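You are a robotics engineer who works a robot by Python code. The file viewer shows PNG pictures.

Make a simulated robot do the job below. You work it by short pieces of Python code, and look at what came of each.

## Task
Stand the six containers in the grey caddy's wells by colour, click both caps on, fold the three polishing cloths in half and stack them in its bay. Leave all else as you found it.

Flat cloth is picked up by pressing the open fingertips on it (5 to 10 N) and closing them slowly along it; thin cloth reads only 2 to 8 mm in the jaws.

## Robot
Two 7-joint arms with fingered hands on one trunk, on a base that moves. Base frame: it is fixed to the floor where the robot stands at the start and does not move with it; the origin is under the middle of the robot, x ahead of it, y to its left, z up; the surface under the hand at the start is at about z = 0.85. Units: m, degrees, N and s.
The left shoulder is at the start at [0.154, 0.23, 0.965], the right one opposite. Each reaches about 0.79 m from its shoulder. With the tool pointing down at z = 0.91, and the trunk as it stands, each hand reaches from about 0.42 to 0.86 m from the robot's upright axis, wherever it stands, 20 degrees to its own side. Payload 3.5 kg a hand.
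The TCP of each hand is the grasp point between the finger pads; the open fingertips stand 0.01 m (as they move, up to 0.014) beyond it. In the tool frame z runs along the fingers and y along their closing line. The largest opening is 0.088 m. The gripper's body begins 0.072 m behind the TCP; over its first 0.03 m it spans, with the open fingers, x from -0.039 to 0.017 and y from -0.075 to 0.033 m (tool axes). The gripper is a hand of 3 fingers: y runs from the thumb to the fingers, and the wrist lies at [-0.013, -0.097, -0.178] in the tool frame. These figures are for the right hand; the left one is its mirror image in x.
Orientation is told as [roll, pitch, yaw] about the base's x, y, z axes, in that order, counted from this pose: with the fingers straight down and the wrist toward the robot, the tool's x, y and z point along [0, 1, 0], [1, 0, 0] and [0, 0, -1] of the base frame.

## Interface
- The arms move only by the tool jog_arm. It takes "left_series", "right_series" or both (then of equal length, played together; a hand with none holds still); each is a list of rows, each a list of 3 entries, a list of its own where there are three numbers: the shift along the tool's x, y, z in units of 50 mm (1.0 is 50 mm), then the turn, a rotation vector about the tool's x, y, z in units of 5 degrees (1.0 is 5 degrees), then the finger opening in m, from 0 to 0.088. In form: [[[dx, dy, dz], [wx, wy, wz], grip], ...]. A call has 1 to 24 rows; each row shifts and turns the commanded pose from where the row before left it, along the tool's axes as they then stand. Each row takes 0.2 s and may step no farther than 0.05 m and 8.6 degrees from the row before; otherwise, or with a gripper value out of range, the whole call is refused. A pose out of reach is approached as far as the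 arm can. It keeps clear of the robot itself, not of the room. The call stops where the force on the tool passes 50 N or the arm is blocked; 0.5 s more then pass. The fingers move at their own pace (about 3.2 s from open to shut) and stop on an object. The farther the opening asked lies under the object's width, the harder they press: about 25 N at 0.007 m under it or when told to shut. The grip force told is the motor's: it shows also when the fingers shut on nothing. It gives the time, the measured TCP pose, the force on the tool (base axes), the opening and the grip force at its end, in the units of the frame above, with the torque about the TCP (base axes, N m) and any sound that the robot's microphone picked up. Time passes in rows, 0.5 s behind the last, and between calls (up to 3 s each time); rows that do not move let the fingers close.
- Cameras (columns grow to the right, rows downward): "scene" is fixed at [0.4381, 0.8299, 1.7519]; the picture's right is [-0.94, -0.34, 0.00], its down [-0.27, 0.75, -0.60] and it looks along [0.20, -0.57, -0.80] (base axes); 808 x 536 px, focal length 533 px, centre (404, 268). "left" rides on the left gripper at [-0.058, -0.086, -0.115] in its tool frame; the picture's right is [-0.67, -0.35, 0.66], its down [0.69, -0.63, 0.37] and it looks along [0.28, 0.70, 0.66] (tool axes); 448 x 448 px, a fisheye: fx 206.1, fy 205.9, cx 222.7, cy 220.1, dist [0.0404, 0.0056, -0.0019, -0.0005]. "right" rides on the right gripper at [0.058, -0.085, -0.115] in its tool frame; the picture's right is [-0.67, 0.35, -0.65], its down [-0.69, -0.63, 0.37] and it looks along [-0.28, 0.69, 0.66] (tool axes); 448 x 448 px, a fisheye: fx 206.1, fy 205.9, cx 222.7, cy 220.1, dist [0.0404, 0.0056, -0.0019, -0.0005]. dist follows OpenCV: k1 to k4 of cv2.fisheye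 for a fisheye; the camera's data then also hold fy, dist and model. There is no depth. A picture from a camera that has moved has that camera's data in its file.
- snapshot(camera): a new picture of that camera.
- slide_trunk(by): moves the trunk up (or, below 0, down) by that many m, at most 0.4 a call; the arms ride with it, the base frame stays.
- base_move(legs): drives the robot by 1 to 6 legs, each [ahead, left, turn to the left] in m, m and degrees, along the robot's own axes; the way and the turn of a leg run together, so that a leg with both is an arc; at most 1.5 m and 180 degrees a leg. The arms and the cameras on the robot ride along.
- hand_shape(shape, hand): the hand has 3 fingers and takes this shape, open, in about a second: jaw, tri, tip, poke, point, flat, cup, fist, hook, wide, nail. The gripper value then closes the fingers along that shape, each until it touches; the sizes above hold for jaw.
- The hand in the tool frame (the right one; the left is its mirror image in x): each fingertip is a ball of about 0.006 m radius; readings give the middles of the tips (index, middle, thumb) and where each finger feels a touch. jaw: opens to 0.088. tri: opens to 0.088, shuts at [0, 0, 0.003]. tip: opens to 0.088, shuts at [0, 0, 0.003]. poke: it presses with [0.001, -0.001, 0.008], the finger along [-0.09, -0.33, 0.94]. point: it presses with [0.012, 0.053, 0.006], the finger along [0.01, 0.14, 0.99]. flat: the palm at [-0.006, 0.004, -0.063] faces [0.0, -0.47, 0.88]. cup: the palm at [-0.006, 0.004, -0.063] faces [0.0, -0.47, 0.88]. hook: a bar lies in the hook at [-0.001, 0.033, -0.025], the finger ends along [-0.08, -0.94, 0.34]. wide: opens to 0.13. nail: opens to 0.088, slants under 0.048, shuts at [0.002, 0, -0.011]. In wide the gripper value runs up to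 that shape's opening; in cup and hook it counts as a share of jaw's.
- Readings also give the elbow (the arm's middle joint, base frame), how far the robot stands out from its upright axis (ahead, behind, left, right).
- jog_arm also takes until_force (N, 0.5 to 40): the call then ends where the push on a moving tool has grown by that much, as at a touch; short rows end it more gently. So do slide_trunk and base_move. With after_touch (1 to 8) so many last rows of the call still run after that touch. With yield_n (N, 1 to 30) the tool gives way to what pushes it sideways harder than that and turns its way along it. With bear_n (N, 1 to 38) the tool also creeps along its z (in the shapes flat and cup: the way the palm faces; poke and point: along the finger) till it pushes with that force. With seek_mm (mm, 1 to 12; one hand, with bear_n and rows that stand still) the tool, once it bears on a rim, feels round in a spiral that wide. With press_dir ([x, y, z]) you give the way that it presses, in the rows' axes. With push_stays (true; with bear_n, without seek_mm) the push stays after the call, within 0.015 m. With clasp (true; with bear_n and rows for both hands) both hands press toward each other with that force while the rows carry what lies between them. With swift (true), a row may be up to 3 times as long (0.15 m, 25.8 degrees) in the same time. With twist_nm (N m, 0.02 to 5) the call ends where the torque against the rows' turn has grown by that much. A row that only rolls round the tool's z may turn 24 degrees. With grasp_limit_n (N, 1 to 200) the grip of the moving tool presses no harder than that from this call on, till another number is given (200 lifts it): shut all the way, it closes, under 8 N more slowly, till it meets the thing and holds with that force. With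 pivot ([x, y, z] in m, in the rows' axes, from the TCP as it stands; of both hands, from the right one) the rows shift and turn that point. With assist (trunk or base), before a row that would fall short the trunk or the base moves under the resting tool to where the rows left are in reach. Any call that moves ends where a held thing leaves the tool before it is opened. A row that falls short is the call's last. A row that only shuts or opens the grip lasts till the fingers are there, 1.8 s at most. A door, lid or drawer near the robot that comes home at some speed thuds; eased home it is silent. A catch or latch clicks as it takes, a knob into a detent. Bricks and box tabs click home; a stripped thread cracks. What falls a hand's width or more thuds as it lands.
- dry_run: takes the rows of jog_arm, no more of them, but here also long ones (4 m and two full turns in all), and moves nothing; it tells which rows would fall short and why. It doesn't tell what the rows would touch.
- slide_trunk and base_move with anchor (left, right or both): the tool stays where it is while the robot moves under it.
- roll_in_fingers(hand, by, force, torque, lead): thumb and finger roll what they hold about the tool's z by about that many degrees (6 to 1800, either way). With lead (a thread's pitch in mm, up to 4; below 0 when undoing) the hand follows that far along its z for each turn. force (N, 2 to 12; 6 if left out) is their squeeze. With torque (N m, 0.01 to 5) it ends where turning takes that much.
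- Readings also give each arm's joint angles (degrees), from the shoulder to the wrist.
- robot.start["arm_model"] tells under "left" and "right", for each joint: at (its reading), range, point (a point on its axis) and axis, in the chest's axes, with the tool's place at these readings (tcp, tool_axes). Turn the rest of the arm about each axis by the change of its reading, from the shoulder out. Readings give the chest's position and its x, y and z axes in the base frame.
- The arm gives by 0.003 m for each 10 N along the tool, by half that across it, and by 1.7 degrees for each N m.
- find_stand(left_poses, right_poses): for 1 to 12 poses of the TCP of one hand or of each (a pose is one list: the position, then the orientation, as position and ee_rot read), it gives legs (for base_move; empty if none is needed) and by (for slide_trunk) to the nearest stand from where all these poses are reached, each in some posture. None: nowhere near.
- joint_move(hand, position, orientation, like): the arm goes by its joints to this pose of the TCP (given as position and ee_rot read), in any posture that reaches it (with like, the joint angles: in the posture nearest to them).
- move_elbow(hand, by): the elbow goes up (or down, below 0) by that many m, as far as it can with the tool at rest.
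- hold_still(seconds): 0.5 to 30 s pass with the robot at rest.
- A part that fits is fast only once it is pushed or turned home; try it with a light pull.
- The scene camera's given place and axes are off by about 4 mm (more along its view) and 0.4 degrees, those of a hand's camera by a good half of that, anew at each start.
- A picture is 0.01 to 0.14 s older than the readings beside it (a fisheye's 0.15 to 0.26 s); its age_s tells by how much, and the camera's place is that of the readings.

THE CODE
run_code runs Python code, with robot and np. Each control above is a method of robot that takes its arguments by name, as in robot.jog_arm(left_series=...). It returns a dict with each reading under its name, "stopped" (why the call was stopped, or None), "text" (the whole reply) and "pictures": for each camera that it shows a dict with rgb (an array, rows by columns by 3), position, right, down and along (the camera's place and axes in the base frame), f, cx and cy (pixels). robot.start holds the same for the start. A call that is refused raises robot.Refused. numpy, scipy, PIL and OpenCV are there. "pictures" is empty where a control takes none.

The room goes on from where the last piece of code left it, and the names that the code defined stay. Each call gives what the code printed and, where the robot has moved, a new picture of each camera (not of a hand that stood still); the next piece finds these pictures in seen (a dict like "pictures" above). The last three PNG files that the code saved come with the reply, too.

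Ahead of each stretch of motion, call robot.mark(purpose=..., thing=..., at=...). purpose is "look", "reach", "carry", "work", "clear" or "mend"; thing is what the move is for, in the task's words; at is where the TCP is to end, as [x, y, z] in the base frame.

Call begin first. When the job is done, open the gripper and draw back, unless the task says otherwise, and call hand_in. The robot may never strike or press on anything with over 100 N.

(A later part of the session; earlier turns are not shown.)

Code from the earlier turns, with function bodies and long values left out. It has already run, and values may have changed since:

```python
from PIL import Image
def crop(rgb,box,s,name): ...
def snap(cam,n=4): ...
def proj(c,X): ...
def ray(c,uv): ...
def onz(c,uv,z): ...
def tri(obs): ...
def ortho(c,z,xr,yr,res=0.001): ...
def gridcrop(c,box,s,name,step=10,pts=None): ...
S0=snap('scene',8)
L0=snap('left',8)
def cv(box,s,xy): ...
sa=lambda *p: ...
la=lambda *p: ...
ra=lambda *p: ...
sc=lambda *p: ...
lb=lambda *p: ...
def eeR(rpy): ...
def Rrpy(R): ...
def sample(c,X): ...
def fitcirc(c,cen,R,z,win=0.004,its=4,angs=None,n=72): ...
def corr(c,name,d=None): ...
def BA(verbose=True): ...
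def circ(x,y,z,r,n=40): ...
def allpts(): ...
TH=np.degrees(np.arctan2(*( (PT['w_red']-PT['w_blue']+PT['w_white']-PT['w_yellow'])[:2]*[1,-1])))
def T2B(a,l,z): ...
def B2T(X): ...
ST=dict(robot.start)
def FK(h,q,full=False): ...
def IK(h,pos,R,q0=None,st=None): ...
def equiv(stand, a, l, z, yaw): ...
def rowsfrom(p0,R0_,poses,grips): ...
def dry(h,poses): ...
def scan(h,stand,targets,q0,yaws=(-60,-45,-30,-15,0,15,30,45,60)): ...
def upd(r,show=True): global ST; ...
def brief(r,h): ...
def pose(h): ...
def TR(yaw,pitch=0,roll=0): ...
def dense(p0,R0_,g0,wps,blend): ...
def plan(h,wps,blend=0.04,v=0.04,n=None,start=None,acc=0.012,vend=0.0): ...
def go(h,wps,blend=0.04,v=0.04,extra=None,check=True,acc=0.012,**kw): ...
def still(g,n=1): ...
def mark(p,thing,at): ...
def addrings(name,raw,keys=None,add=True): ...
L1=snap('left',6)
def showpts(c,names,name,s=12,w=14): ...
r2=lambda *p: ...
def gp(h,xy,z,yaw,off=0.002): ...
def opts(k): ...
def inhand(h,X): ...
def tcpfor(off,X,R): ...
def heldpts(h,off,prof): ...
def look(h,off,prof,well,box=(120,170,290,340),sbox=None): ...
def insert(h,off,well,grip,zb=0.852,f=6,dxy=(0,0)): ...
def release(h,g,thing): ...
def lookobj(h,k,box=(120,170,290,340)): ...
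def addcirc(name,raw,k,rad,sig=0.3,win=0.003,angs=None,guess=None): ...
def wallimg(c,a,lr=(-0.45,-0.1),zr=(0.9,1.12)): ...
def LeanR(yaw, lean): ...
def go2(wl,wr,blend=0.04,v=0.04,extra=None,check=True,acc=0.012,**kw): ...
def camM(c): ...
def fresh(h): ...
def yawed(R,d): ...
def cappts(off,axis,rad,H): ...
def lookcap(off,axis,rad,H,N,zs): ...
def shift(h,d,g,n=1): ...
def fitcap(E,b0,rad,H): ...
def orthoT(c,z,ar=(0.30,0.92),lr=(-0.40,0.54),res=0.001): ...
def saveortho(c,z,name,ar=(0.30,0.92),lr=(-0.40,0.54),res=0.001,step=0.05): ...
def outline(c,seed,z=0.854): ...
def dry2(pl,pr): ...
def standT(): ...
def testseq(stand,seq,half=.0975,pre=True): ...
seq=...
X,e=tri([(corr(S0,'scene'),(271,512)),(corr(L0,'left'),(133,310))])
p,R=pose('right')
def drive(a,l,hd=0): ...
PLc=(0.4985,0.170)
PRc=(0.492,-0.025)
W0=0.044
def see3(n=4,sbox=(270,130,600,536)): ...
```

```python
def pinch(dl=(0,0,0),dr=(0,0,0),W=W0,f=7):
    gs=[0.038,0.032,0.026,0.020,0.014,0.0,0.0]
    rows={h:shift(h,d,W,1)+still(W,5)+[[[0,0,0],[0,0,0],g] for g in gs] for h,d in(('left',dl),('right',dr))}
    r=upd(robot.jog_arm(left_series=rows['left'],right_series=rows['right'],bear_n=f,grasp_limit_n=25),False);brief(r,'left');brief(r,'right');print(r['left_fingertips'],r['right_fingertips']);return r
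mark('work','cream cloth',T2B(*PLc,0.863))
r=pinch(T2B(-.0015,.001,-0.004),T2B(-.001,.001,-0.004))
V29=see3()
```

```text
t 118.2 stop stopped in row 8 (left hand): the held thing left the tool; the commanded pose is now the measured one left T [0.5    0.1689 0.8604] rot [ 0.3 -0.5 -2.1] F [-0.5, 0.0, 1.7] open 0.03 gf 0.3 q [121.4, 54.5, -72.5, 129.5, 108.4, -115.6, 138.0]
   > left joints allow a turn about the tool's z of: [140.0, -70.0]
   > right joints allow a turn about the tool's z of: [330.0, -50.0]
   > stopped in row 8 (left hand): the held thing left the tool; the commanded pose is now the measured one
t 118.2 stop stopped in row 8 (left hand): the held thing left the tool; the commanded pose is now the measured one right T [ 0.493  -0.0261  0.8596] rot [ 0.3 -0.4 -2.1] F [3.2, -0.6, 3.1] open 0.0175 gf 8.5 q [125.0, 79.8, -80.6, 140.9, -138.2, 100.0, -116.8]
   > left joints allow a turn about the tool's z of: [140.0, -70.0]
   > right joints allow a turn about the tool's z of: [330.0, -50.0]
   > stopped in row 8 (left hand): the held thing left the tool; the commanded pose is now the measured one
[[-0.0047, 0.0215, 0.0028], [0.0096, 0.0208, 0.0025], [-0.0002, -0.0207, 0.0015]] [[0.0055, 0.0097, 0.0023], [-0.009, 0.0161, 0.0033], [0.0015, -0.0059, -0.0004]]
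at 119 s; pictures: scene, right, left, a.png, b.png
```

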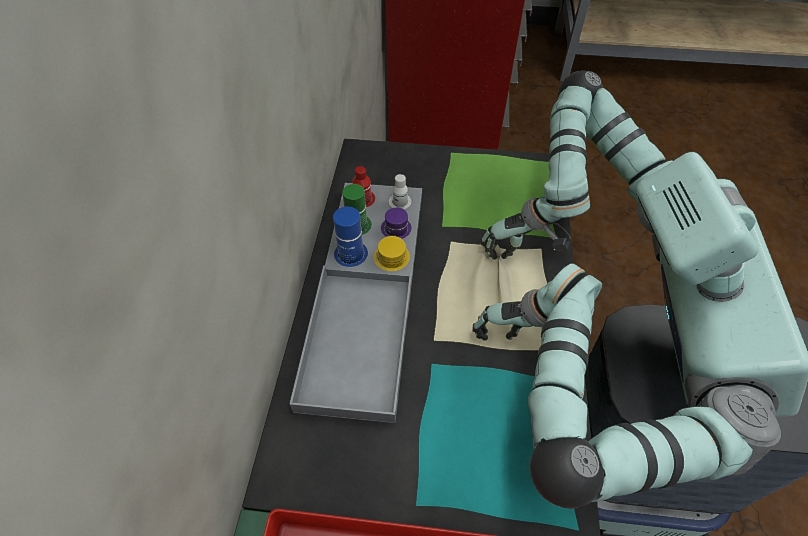

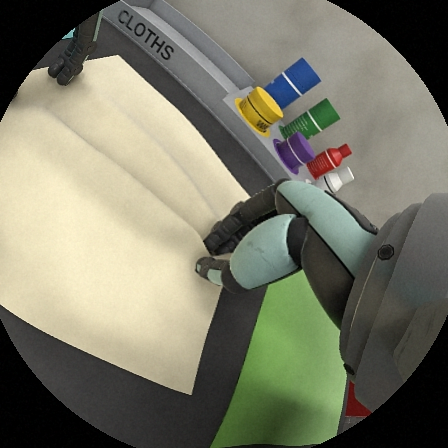

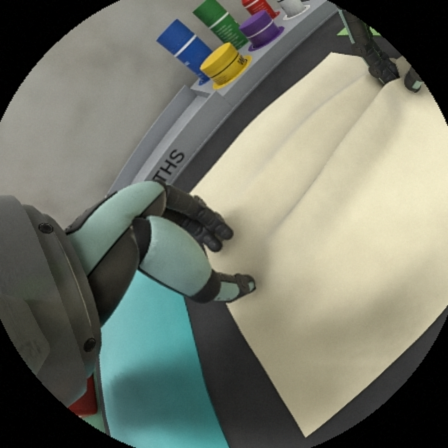

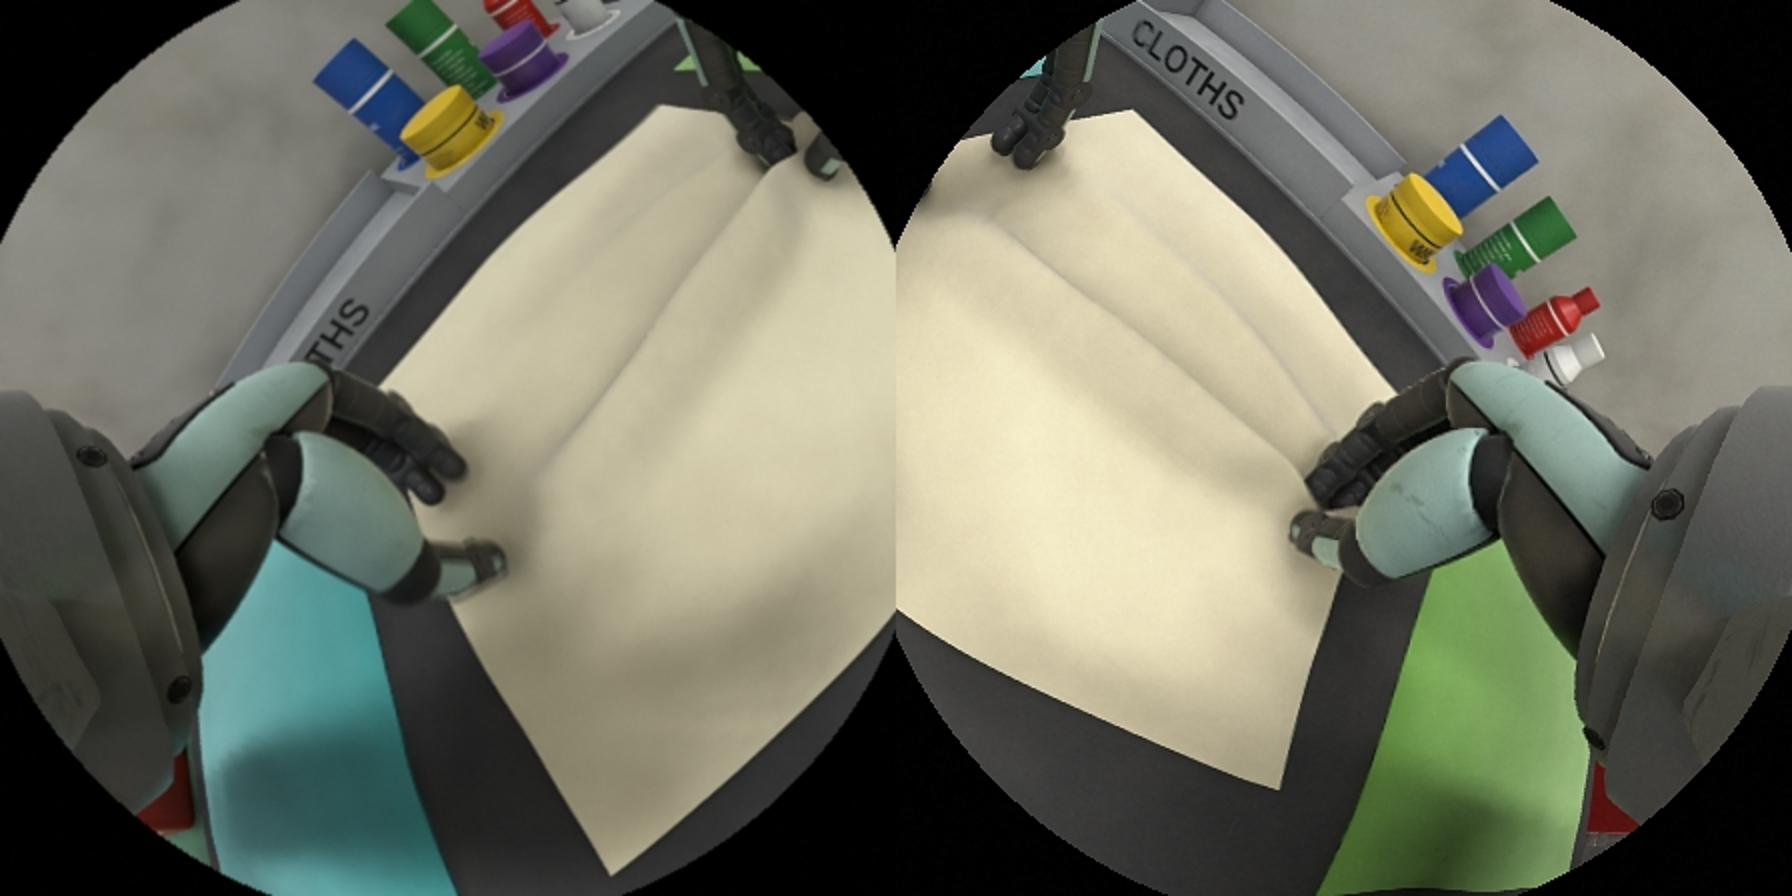

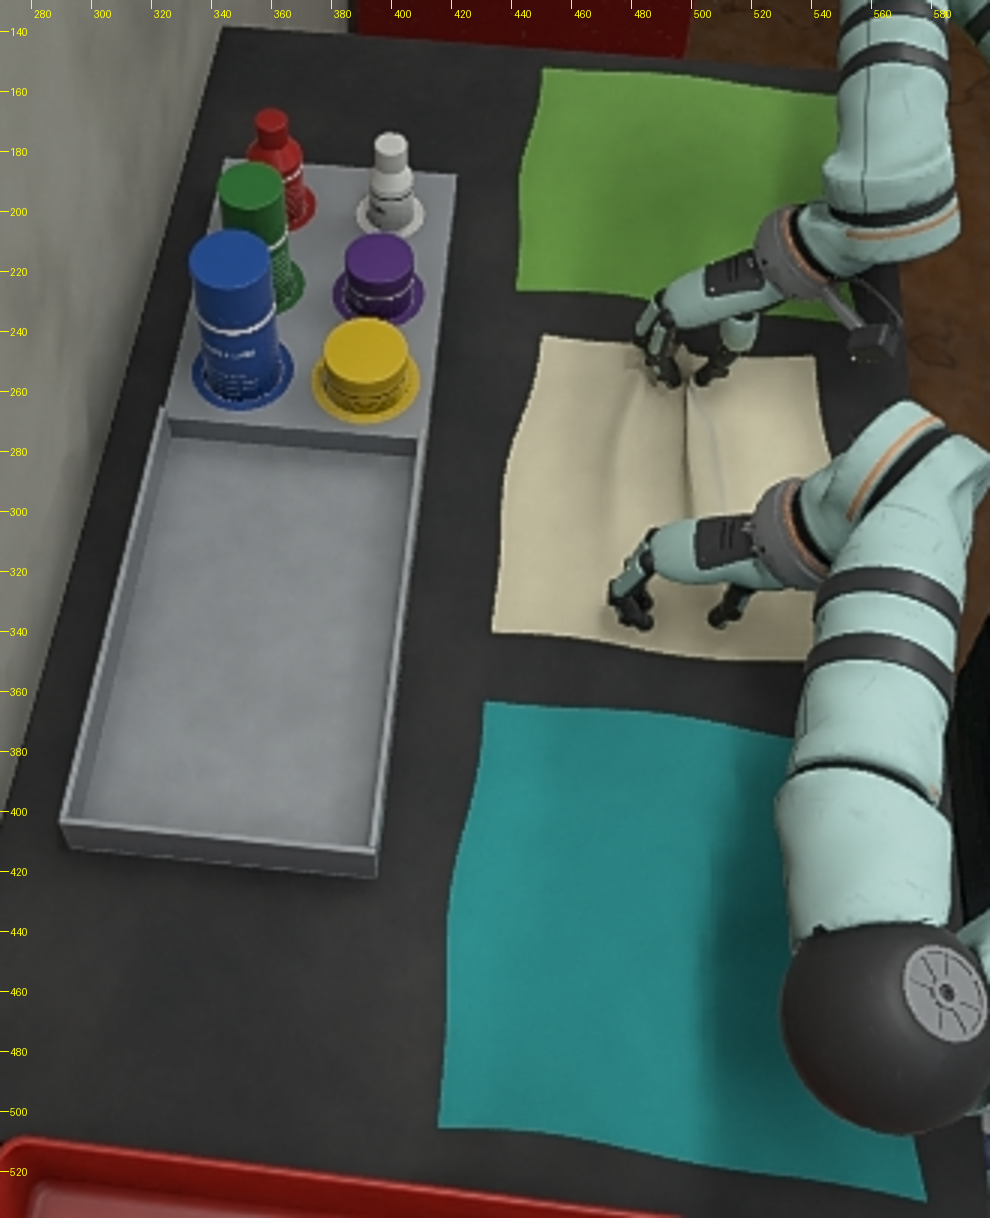

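```python
r=upd(robot.jog_arm(left_series=still(0.03,4)+still(0.0,3),right_series=still(0.0,7),bear_n=7,grasp_limit_n=25),False);brief(r,'left');brief(r,'right');print(r['left_fingertips'],r['right_fingertips'])
V30=see3()
saveortho(corr(V30['scene'],'scene'),0.854,'c.png',ar=(0.33,0.68),lr=(-0.1,0.25),res=0.0004,step=.02)
```

```text
t 122.0 stop stopped in row 7 (left hand): the held thing left the tool; the commanded pose is now the measured one left T [0.5003 0.1688 0.86  ] rot [ 0.4 -0.8 -2.2] F [-0.5, -0.8, 5.8] open 0.0 gf 0.0 q [121.3, 54.4, -72.6, 129.5, 108.0, -115.5, 138.0]
   > left joints allow a turn about the tool's z of: [140.0, -70.0]
   > right joints allow a turn about the tool's z of: [330.0, -50.0]
   > stopped in row 7 (left hand): the held thing left the tool; the commanded pose is now the measured one
t 122.0 stop stopped in row 7 (left hand): the held thing left the tool; the commanded pose is now the measured one right T [ 0.492  -0.0251  0.8597] rot [ 0.3 -0.3 -2.1] F [-0.7, -1.0, 0.9] open 0.004 gf 24.9 q [124.9, 79.7, -80.5, 140.9, -138.0, 100.0, -116.8]
   > left joints allow a turn about the tool's z of: [140.0, -70.0]
   > right joints allow a turn about the tool's z of: [330.0, -50.0]
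   > stopped in row 7 (left hand): the held thing left the tool; the commanded pose is now the measured one
[[-0.005, 0.0058, 0.0026], [0.0091, 0.005, 0.0028], [0.0009, -0.0044, 0.0018]] [[0.0061, 0.0059, 0.002], [-0.0106, 0.007, 0.0014], [0.0011, -0.0031, 0.0001]]
at 122 s; pictures: scene, right, left, a.png, b.png, c.png
```

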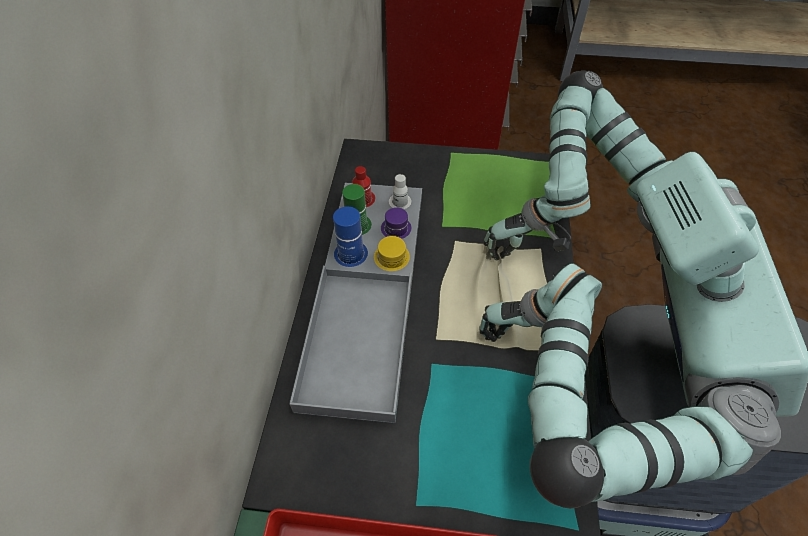

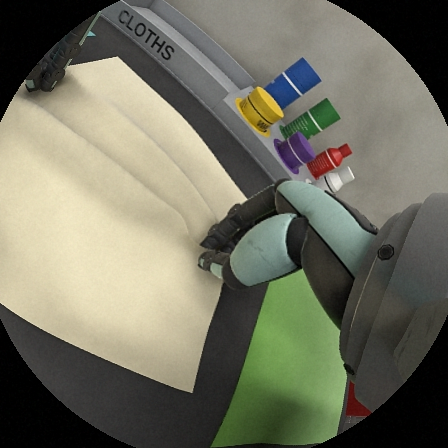

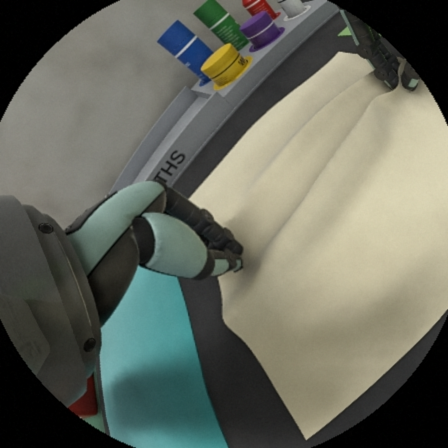

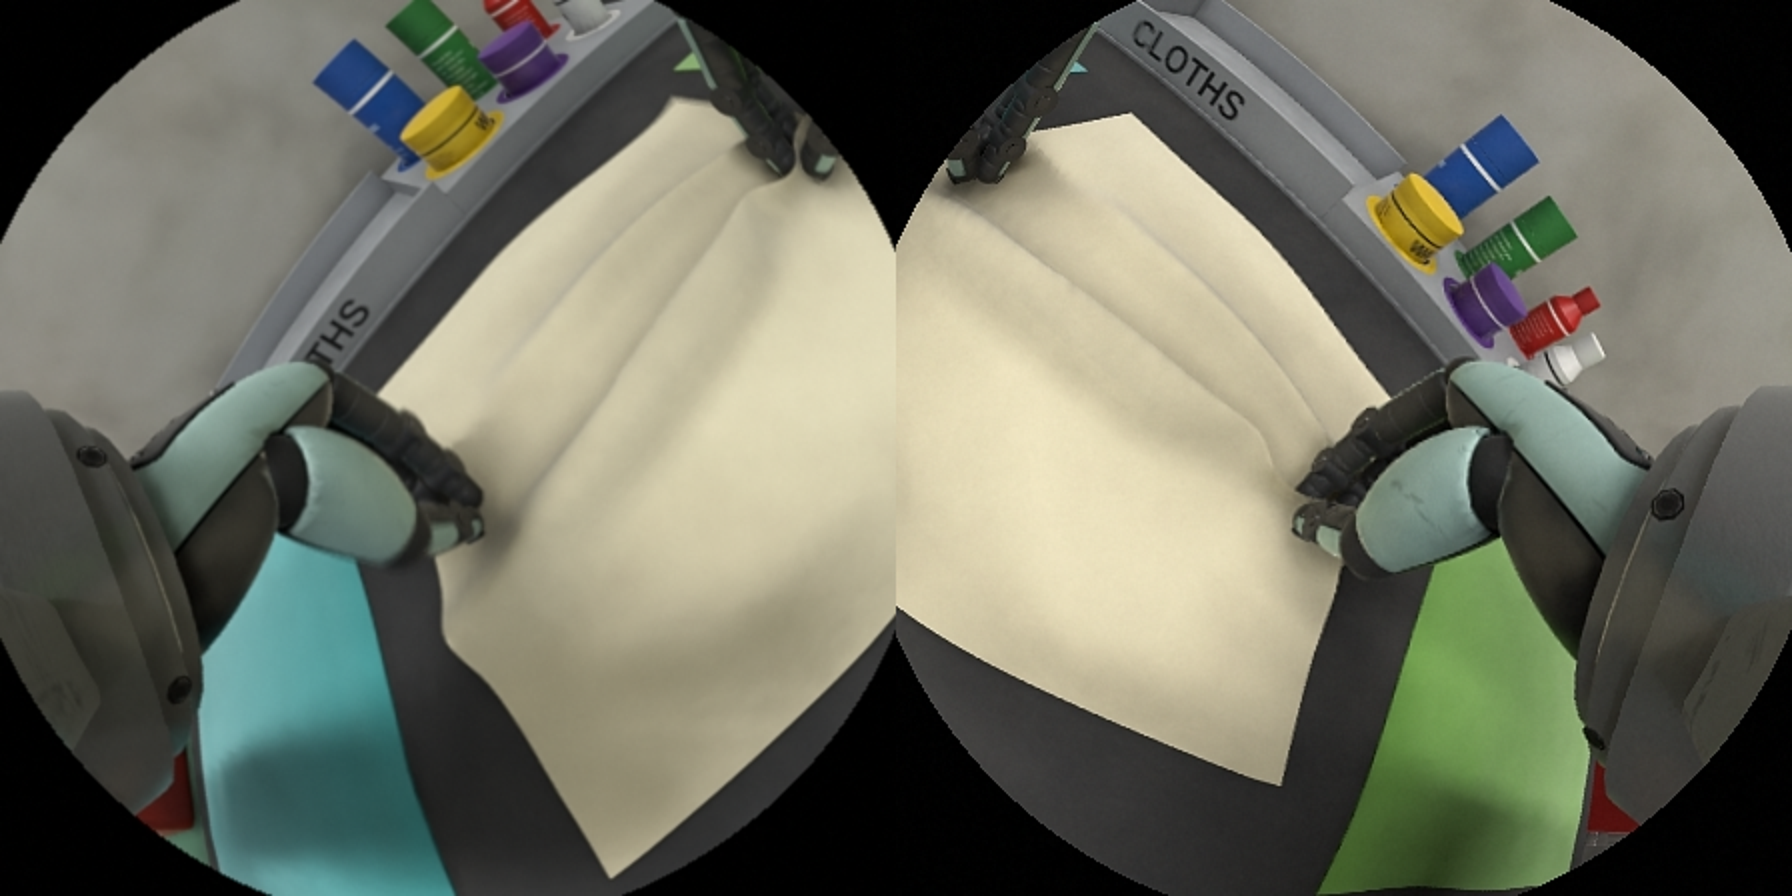

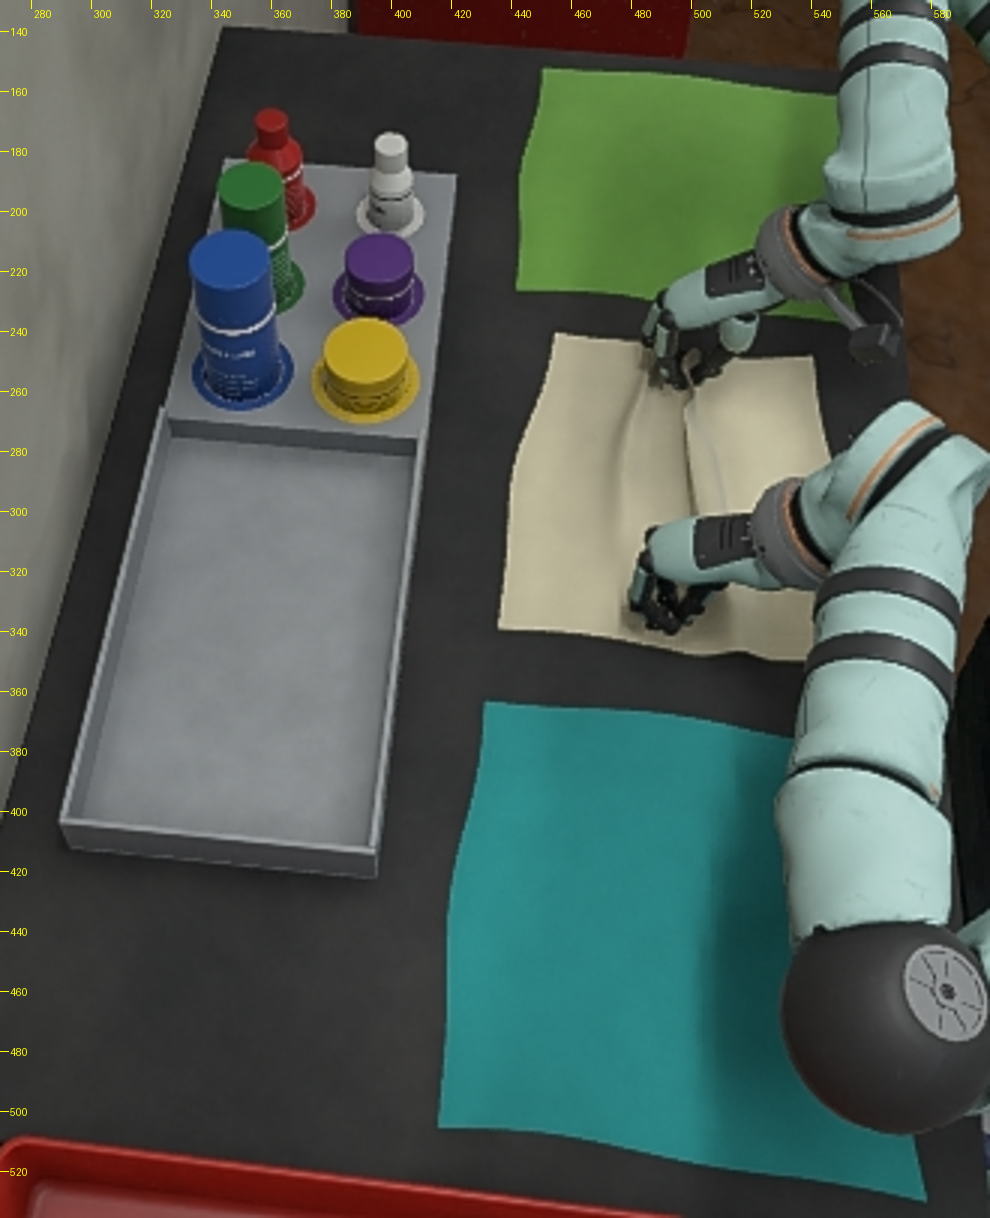

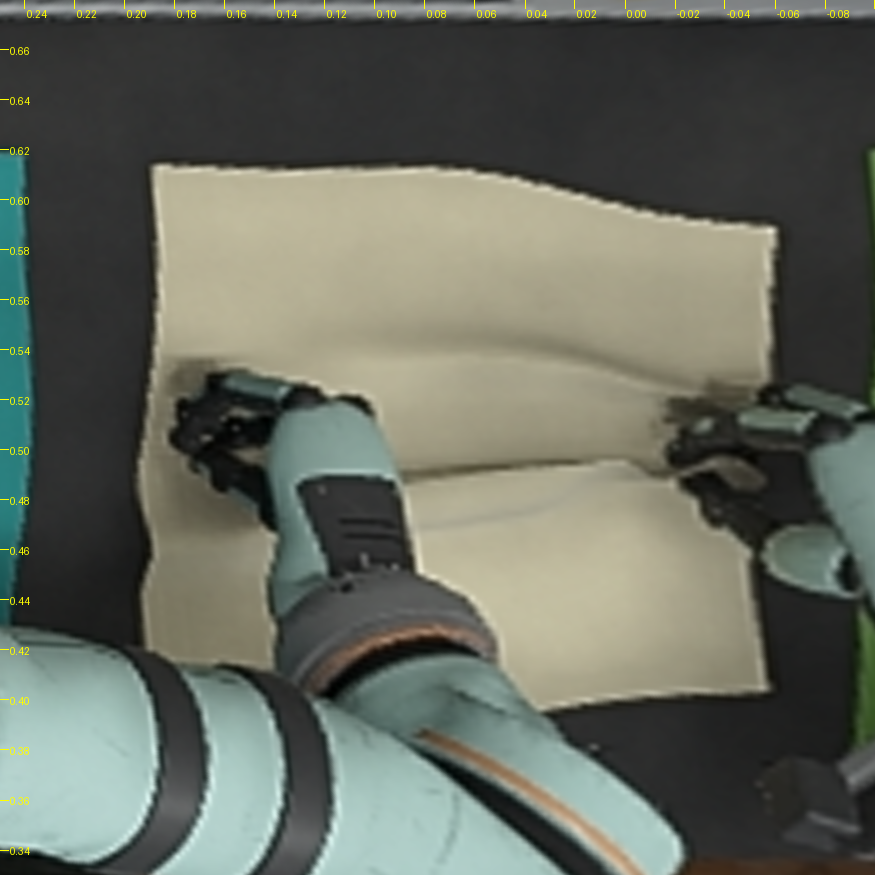

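```python
saveortho(corr(V30['left'],'left'),0.855,'a.png',ar=(0.35,0.65),lr=(-0.08,0.24),res=0.0003,step=.02)
saveortho(corr(V30['right'],'right'),0.855,'b.png',ar=(0.35,0.65),lr=(-0.08,0.24),res=0.0003,step=.02)
gridcrop(V30['left'],(335,30,435,110),10,'c.png')
```

```text
at 122 s; pictures: a.png, b.png, c.png
```

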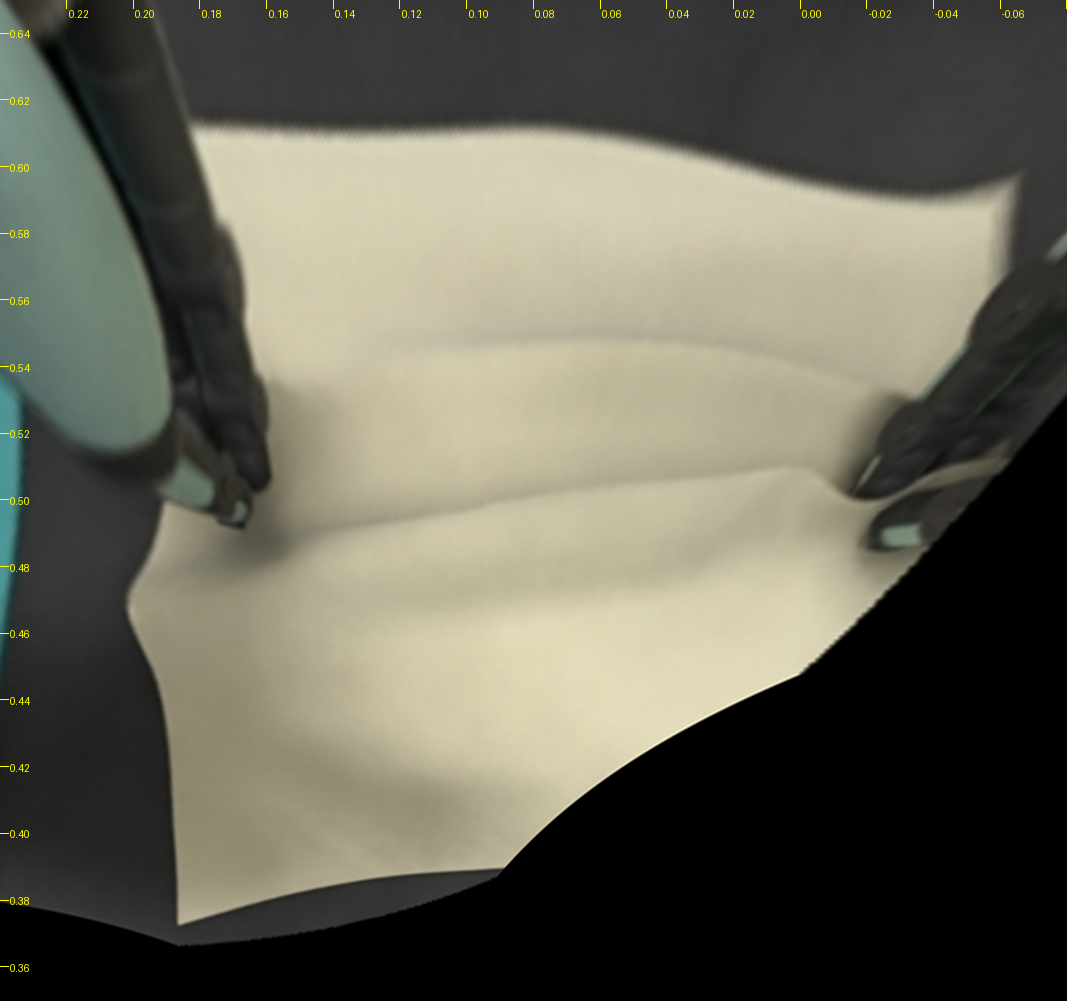

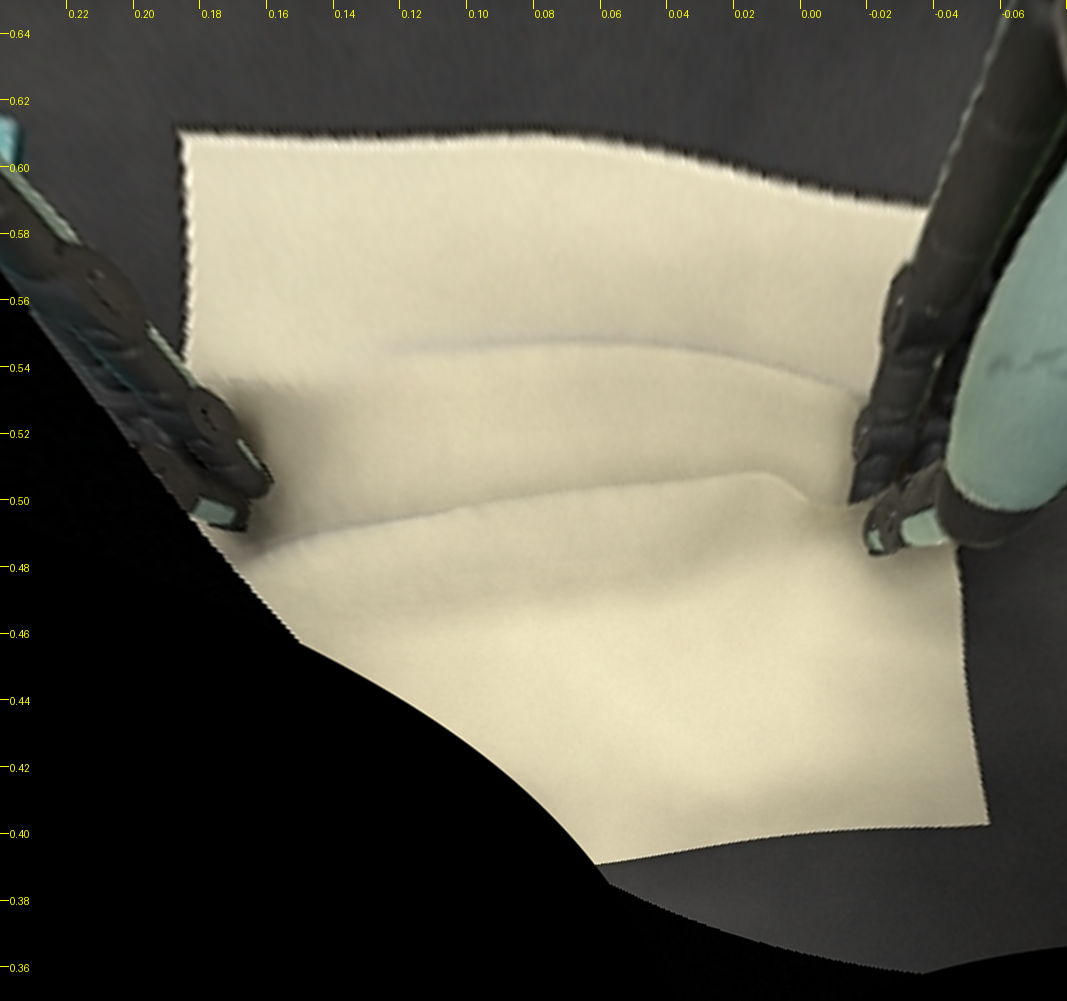

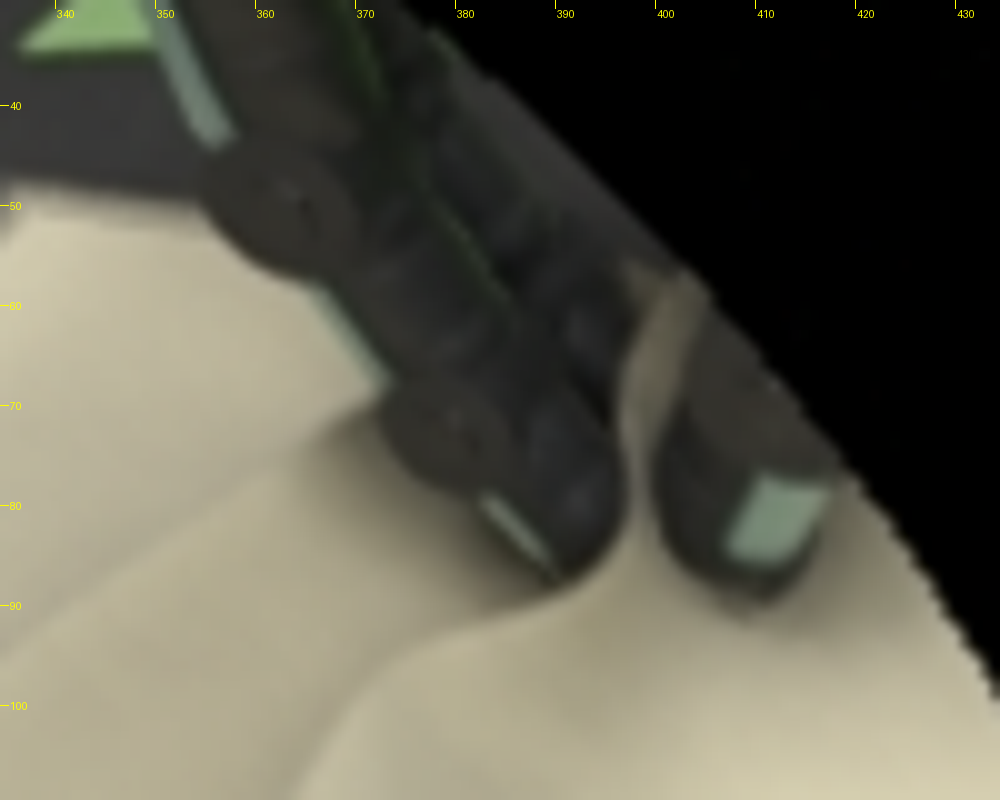

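```python
mark('mend','cream cloth',T2B(.490,.163,0.863))
p,R=pose('left')
r=go('left',[(p+[0,0,0.018],TR(-2),0.0),(T2B(.490,.163,0.882),TR(-2),0.064)],blend=0.005,v=0.02,extra=still(0.064))
V31=see3()
saveortho(corr(V31['left'],'left'),0.855,'b.png',ar=(0.35,0.65),lr=(-0.08,0.24),res=0.0003,step=.02)
saveortho(corr(V31['right'],'right'),0.855,'c.png',ar=(0.35,0.65),lr=(-0.08,0.24),res=0.0003,step=.02)
```

```text
t 123.9 stop None left T [0.49   0.1627 0.8801] rot [-0.2 -0.1 -2.2] F [1.0, -1.5, -0.6] open 0.0634 gf 0.0 q [125.4, 54.3, -72.1, 129.2, 112.9, -115.6, 139.0]
   > left joints allow a turn about the tool's z of: [130.0, -60.0]
   rows 5 err [ 0.     -0.0003 -0.0019]
at 124 s; pictures: scene, left, a.png, b.png, c.png
```

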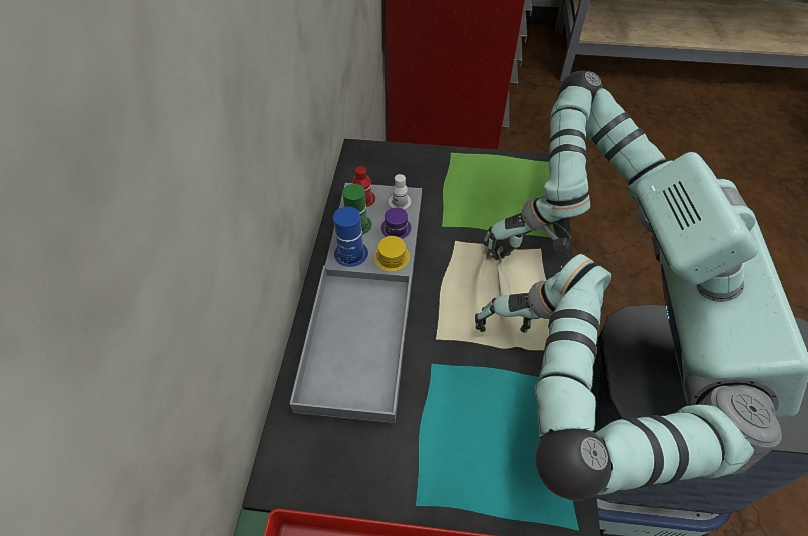

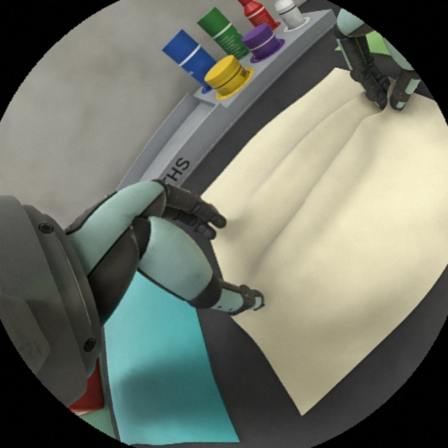

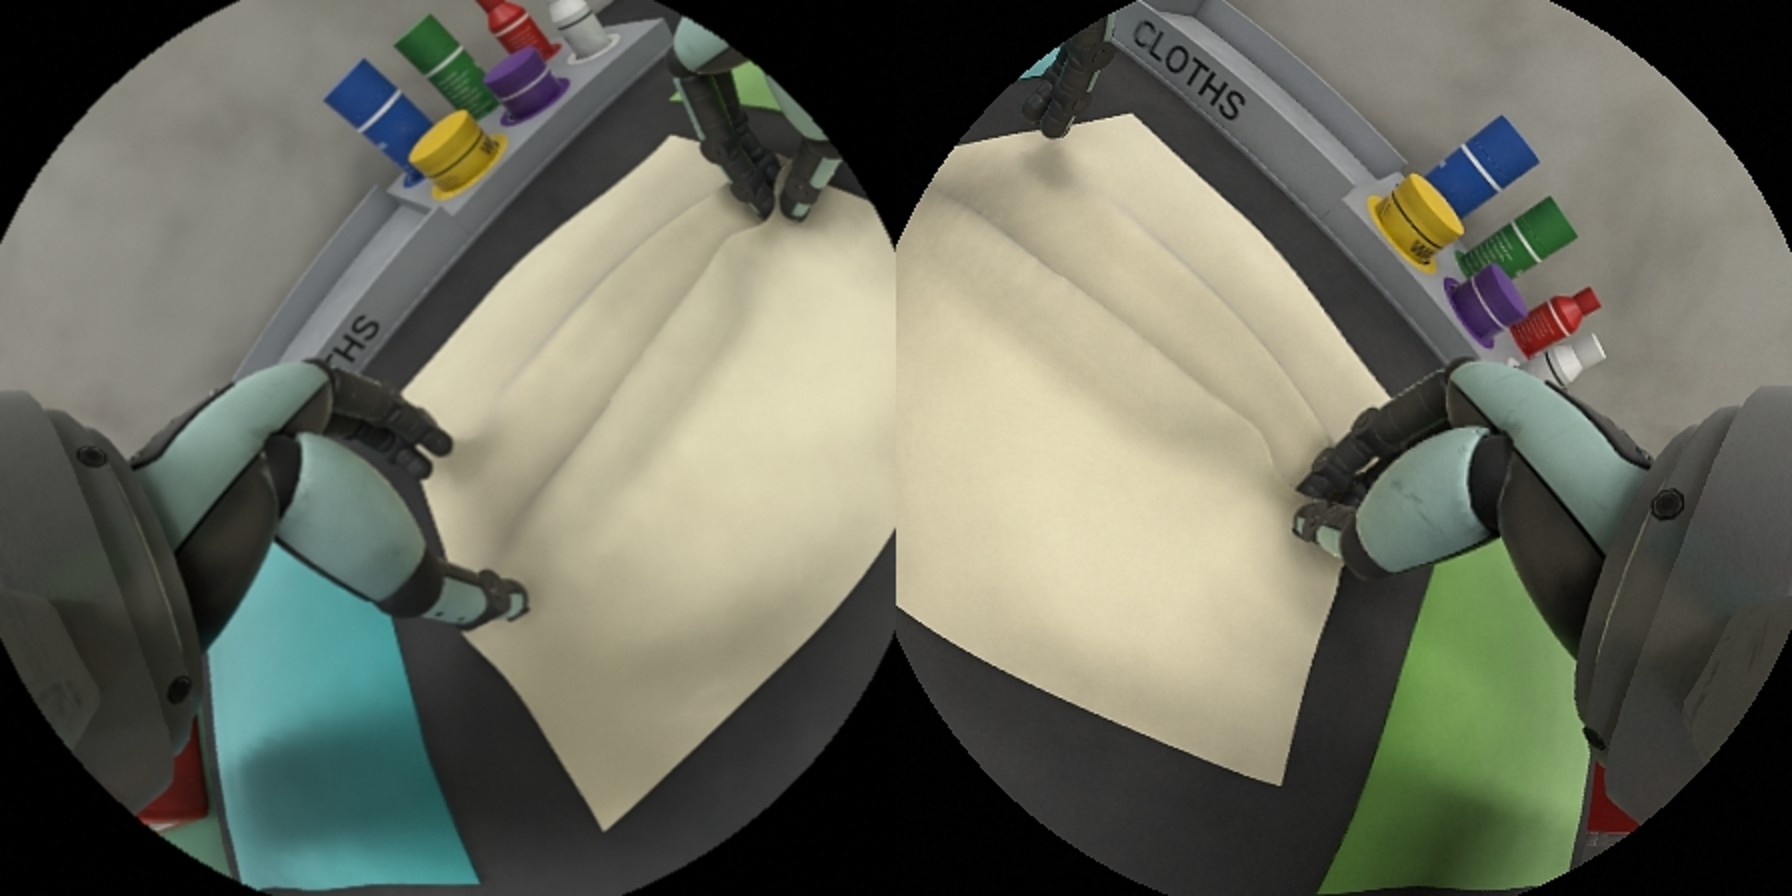

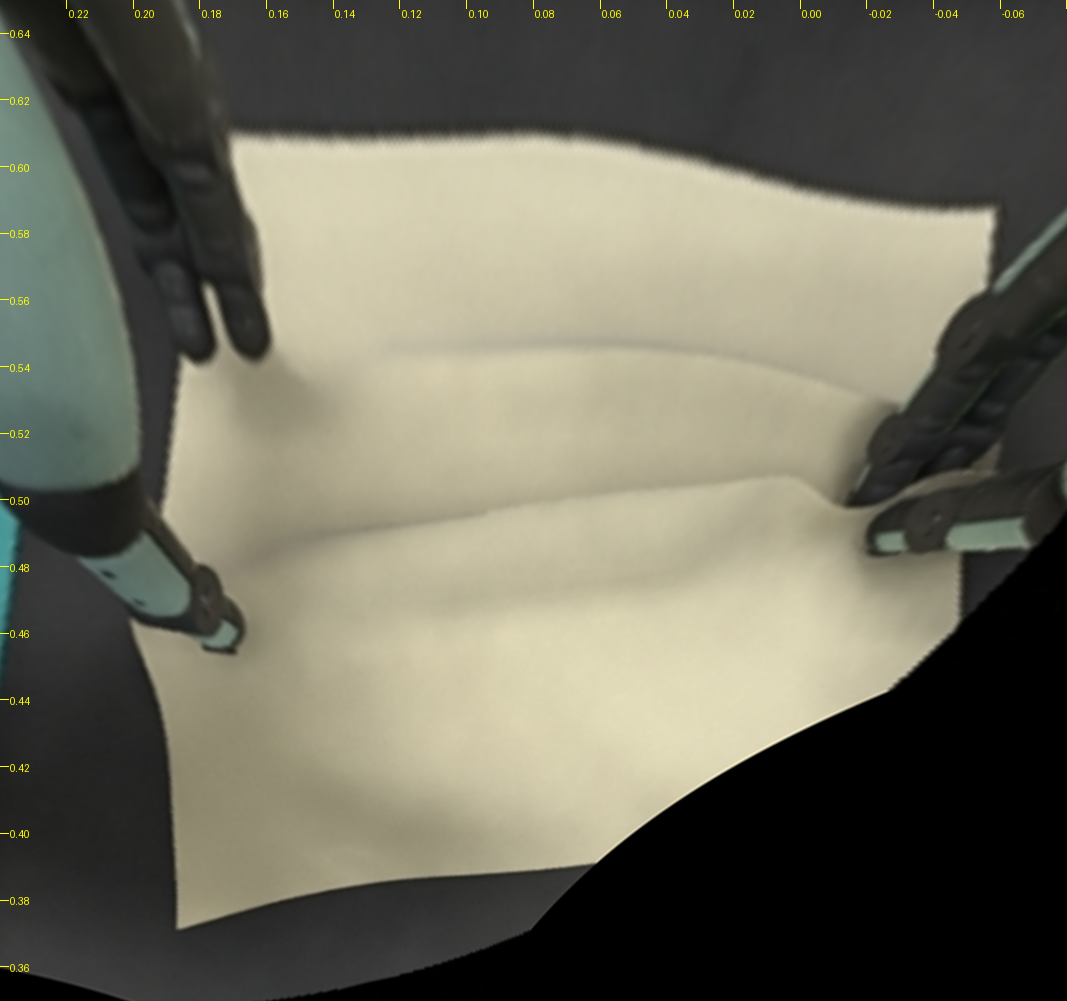

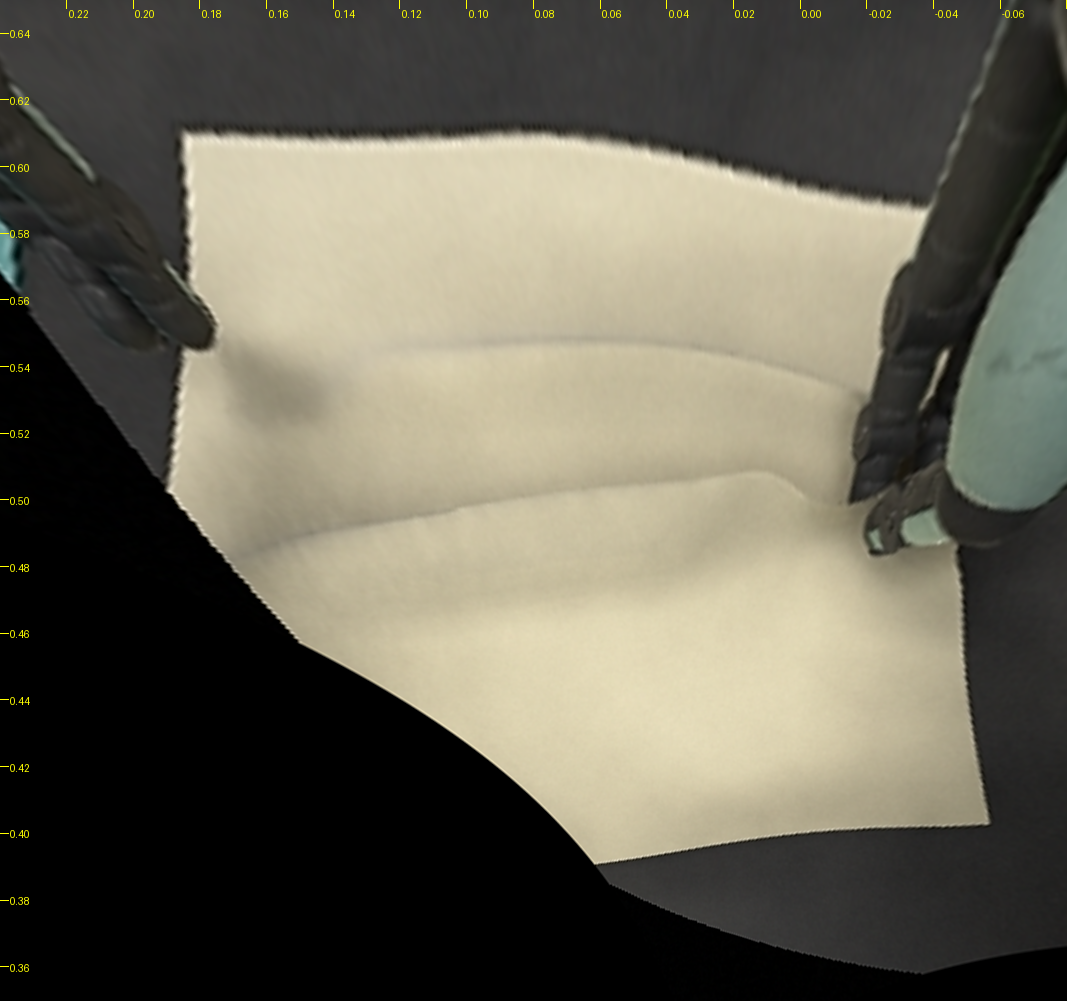

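```python
mark('work','cream cloth',T2B(.492,.163,0.861))
rows=shift('left',T2B(.002,0,-0.014),0.064,2)+still(0.064,4)+still(0.0,4)
r=upd(robot.jog_arm(left_series=rows,bear_n=8,grasp_limit_n=25),False);brief(r,'left');print(r['left_fingertips'])
V32=see3()
saveortho(corr(V32['left'],'left'),0.855,'b.png',ar=(0.35,0.65),lr=(-0.08,0.24),res=0.0003,step=.02)
saveortho(corr(V32['right'],'right'),0.855,'c.png',ar=(0.35,0.65),lr=(-0.08,0.24),res=0.0003,step=.02)
```

```text
t 129.4 stop None left T [0.4935 0.1628 0.8588] rot [-0.3 -0.4 -2.2] F [2.3, 1.8, 8.5] open 0.0158 gf 24.6 q [122.5, 53.6, -73.6, 130.0, 108.2, -114.7, 139.6]
   > left joints allow a turn about the tool's z of: [140.0, -70.0]
[[-0.0034, 0.0095, 0.002], [0.0092, 0.0158, -0.0002], [-0.0006, -0.0003, -0.0016]]
at 130 s; pictures: scene, left, a.png, b.png, c.png
```

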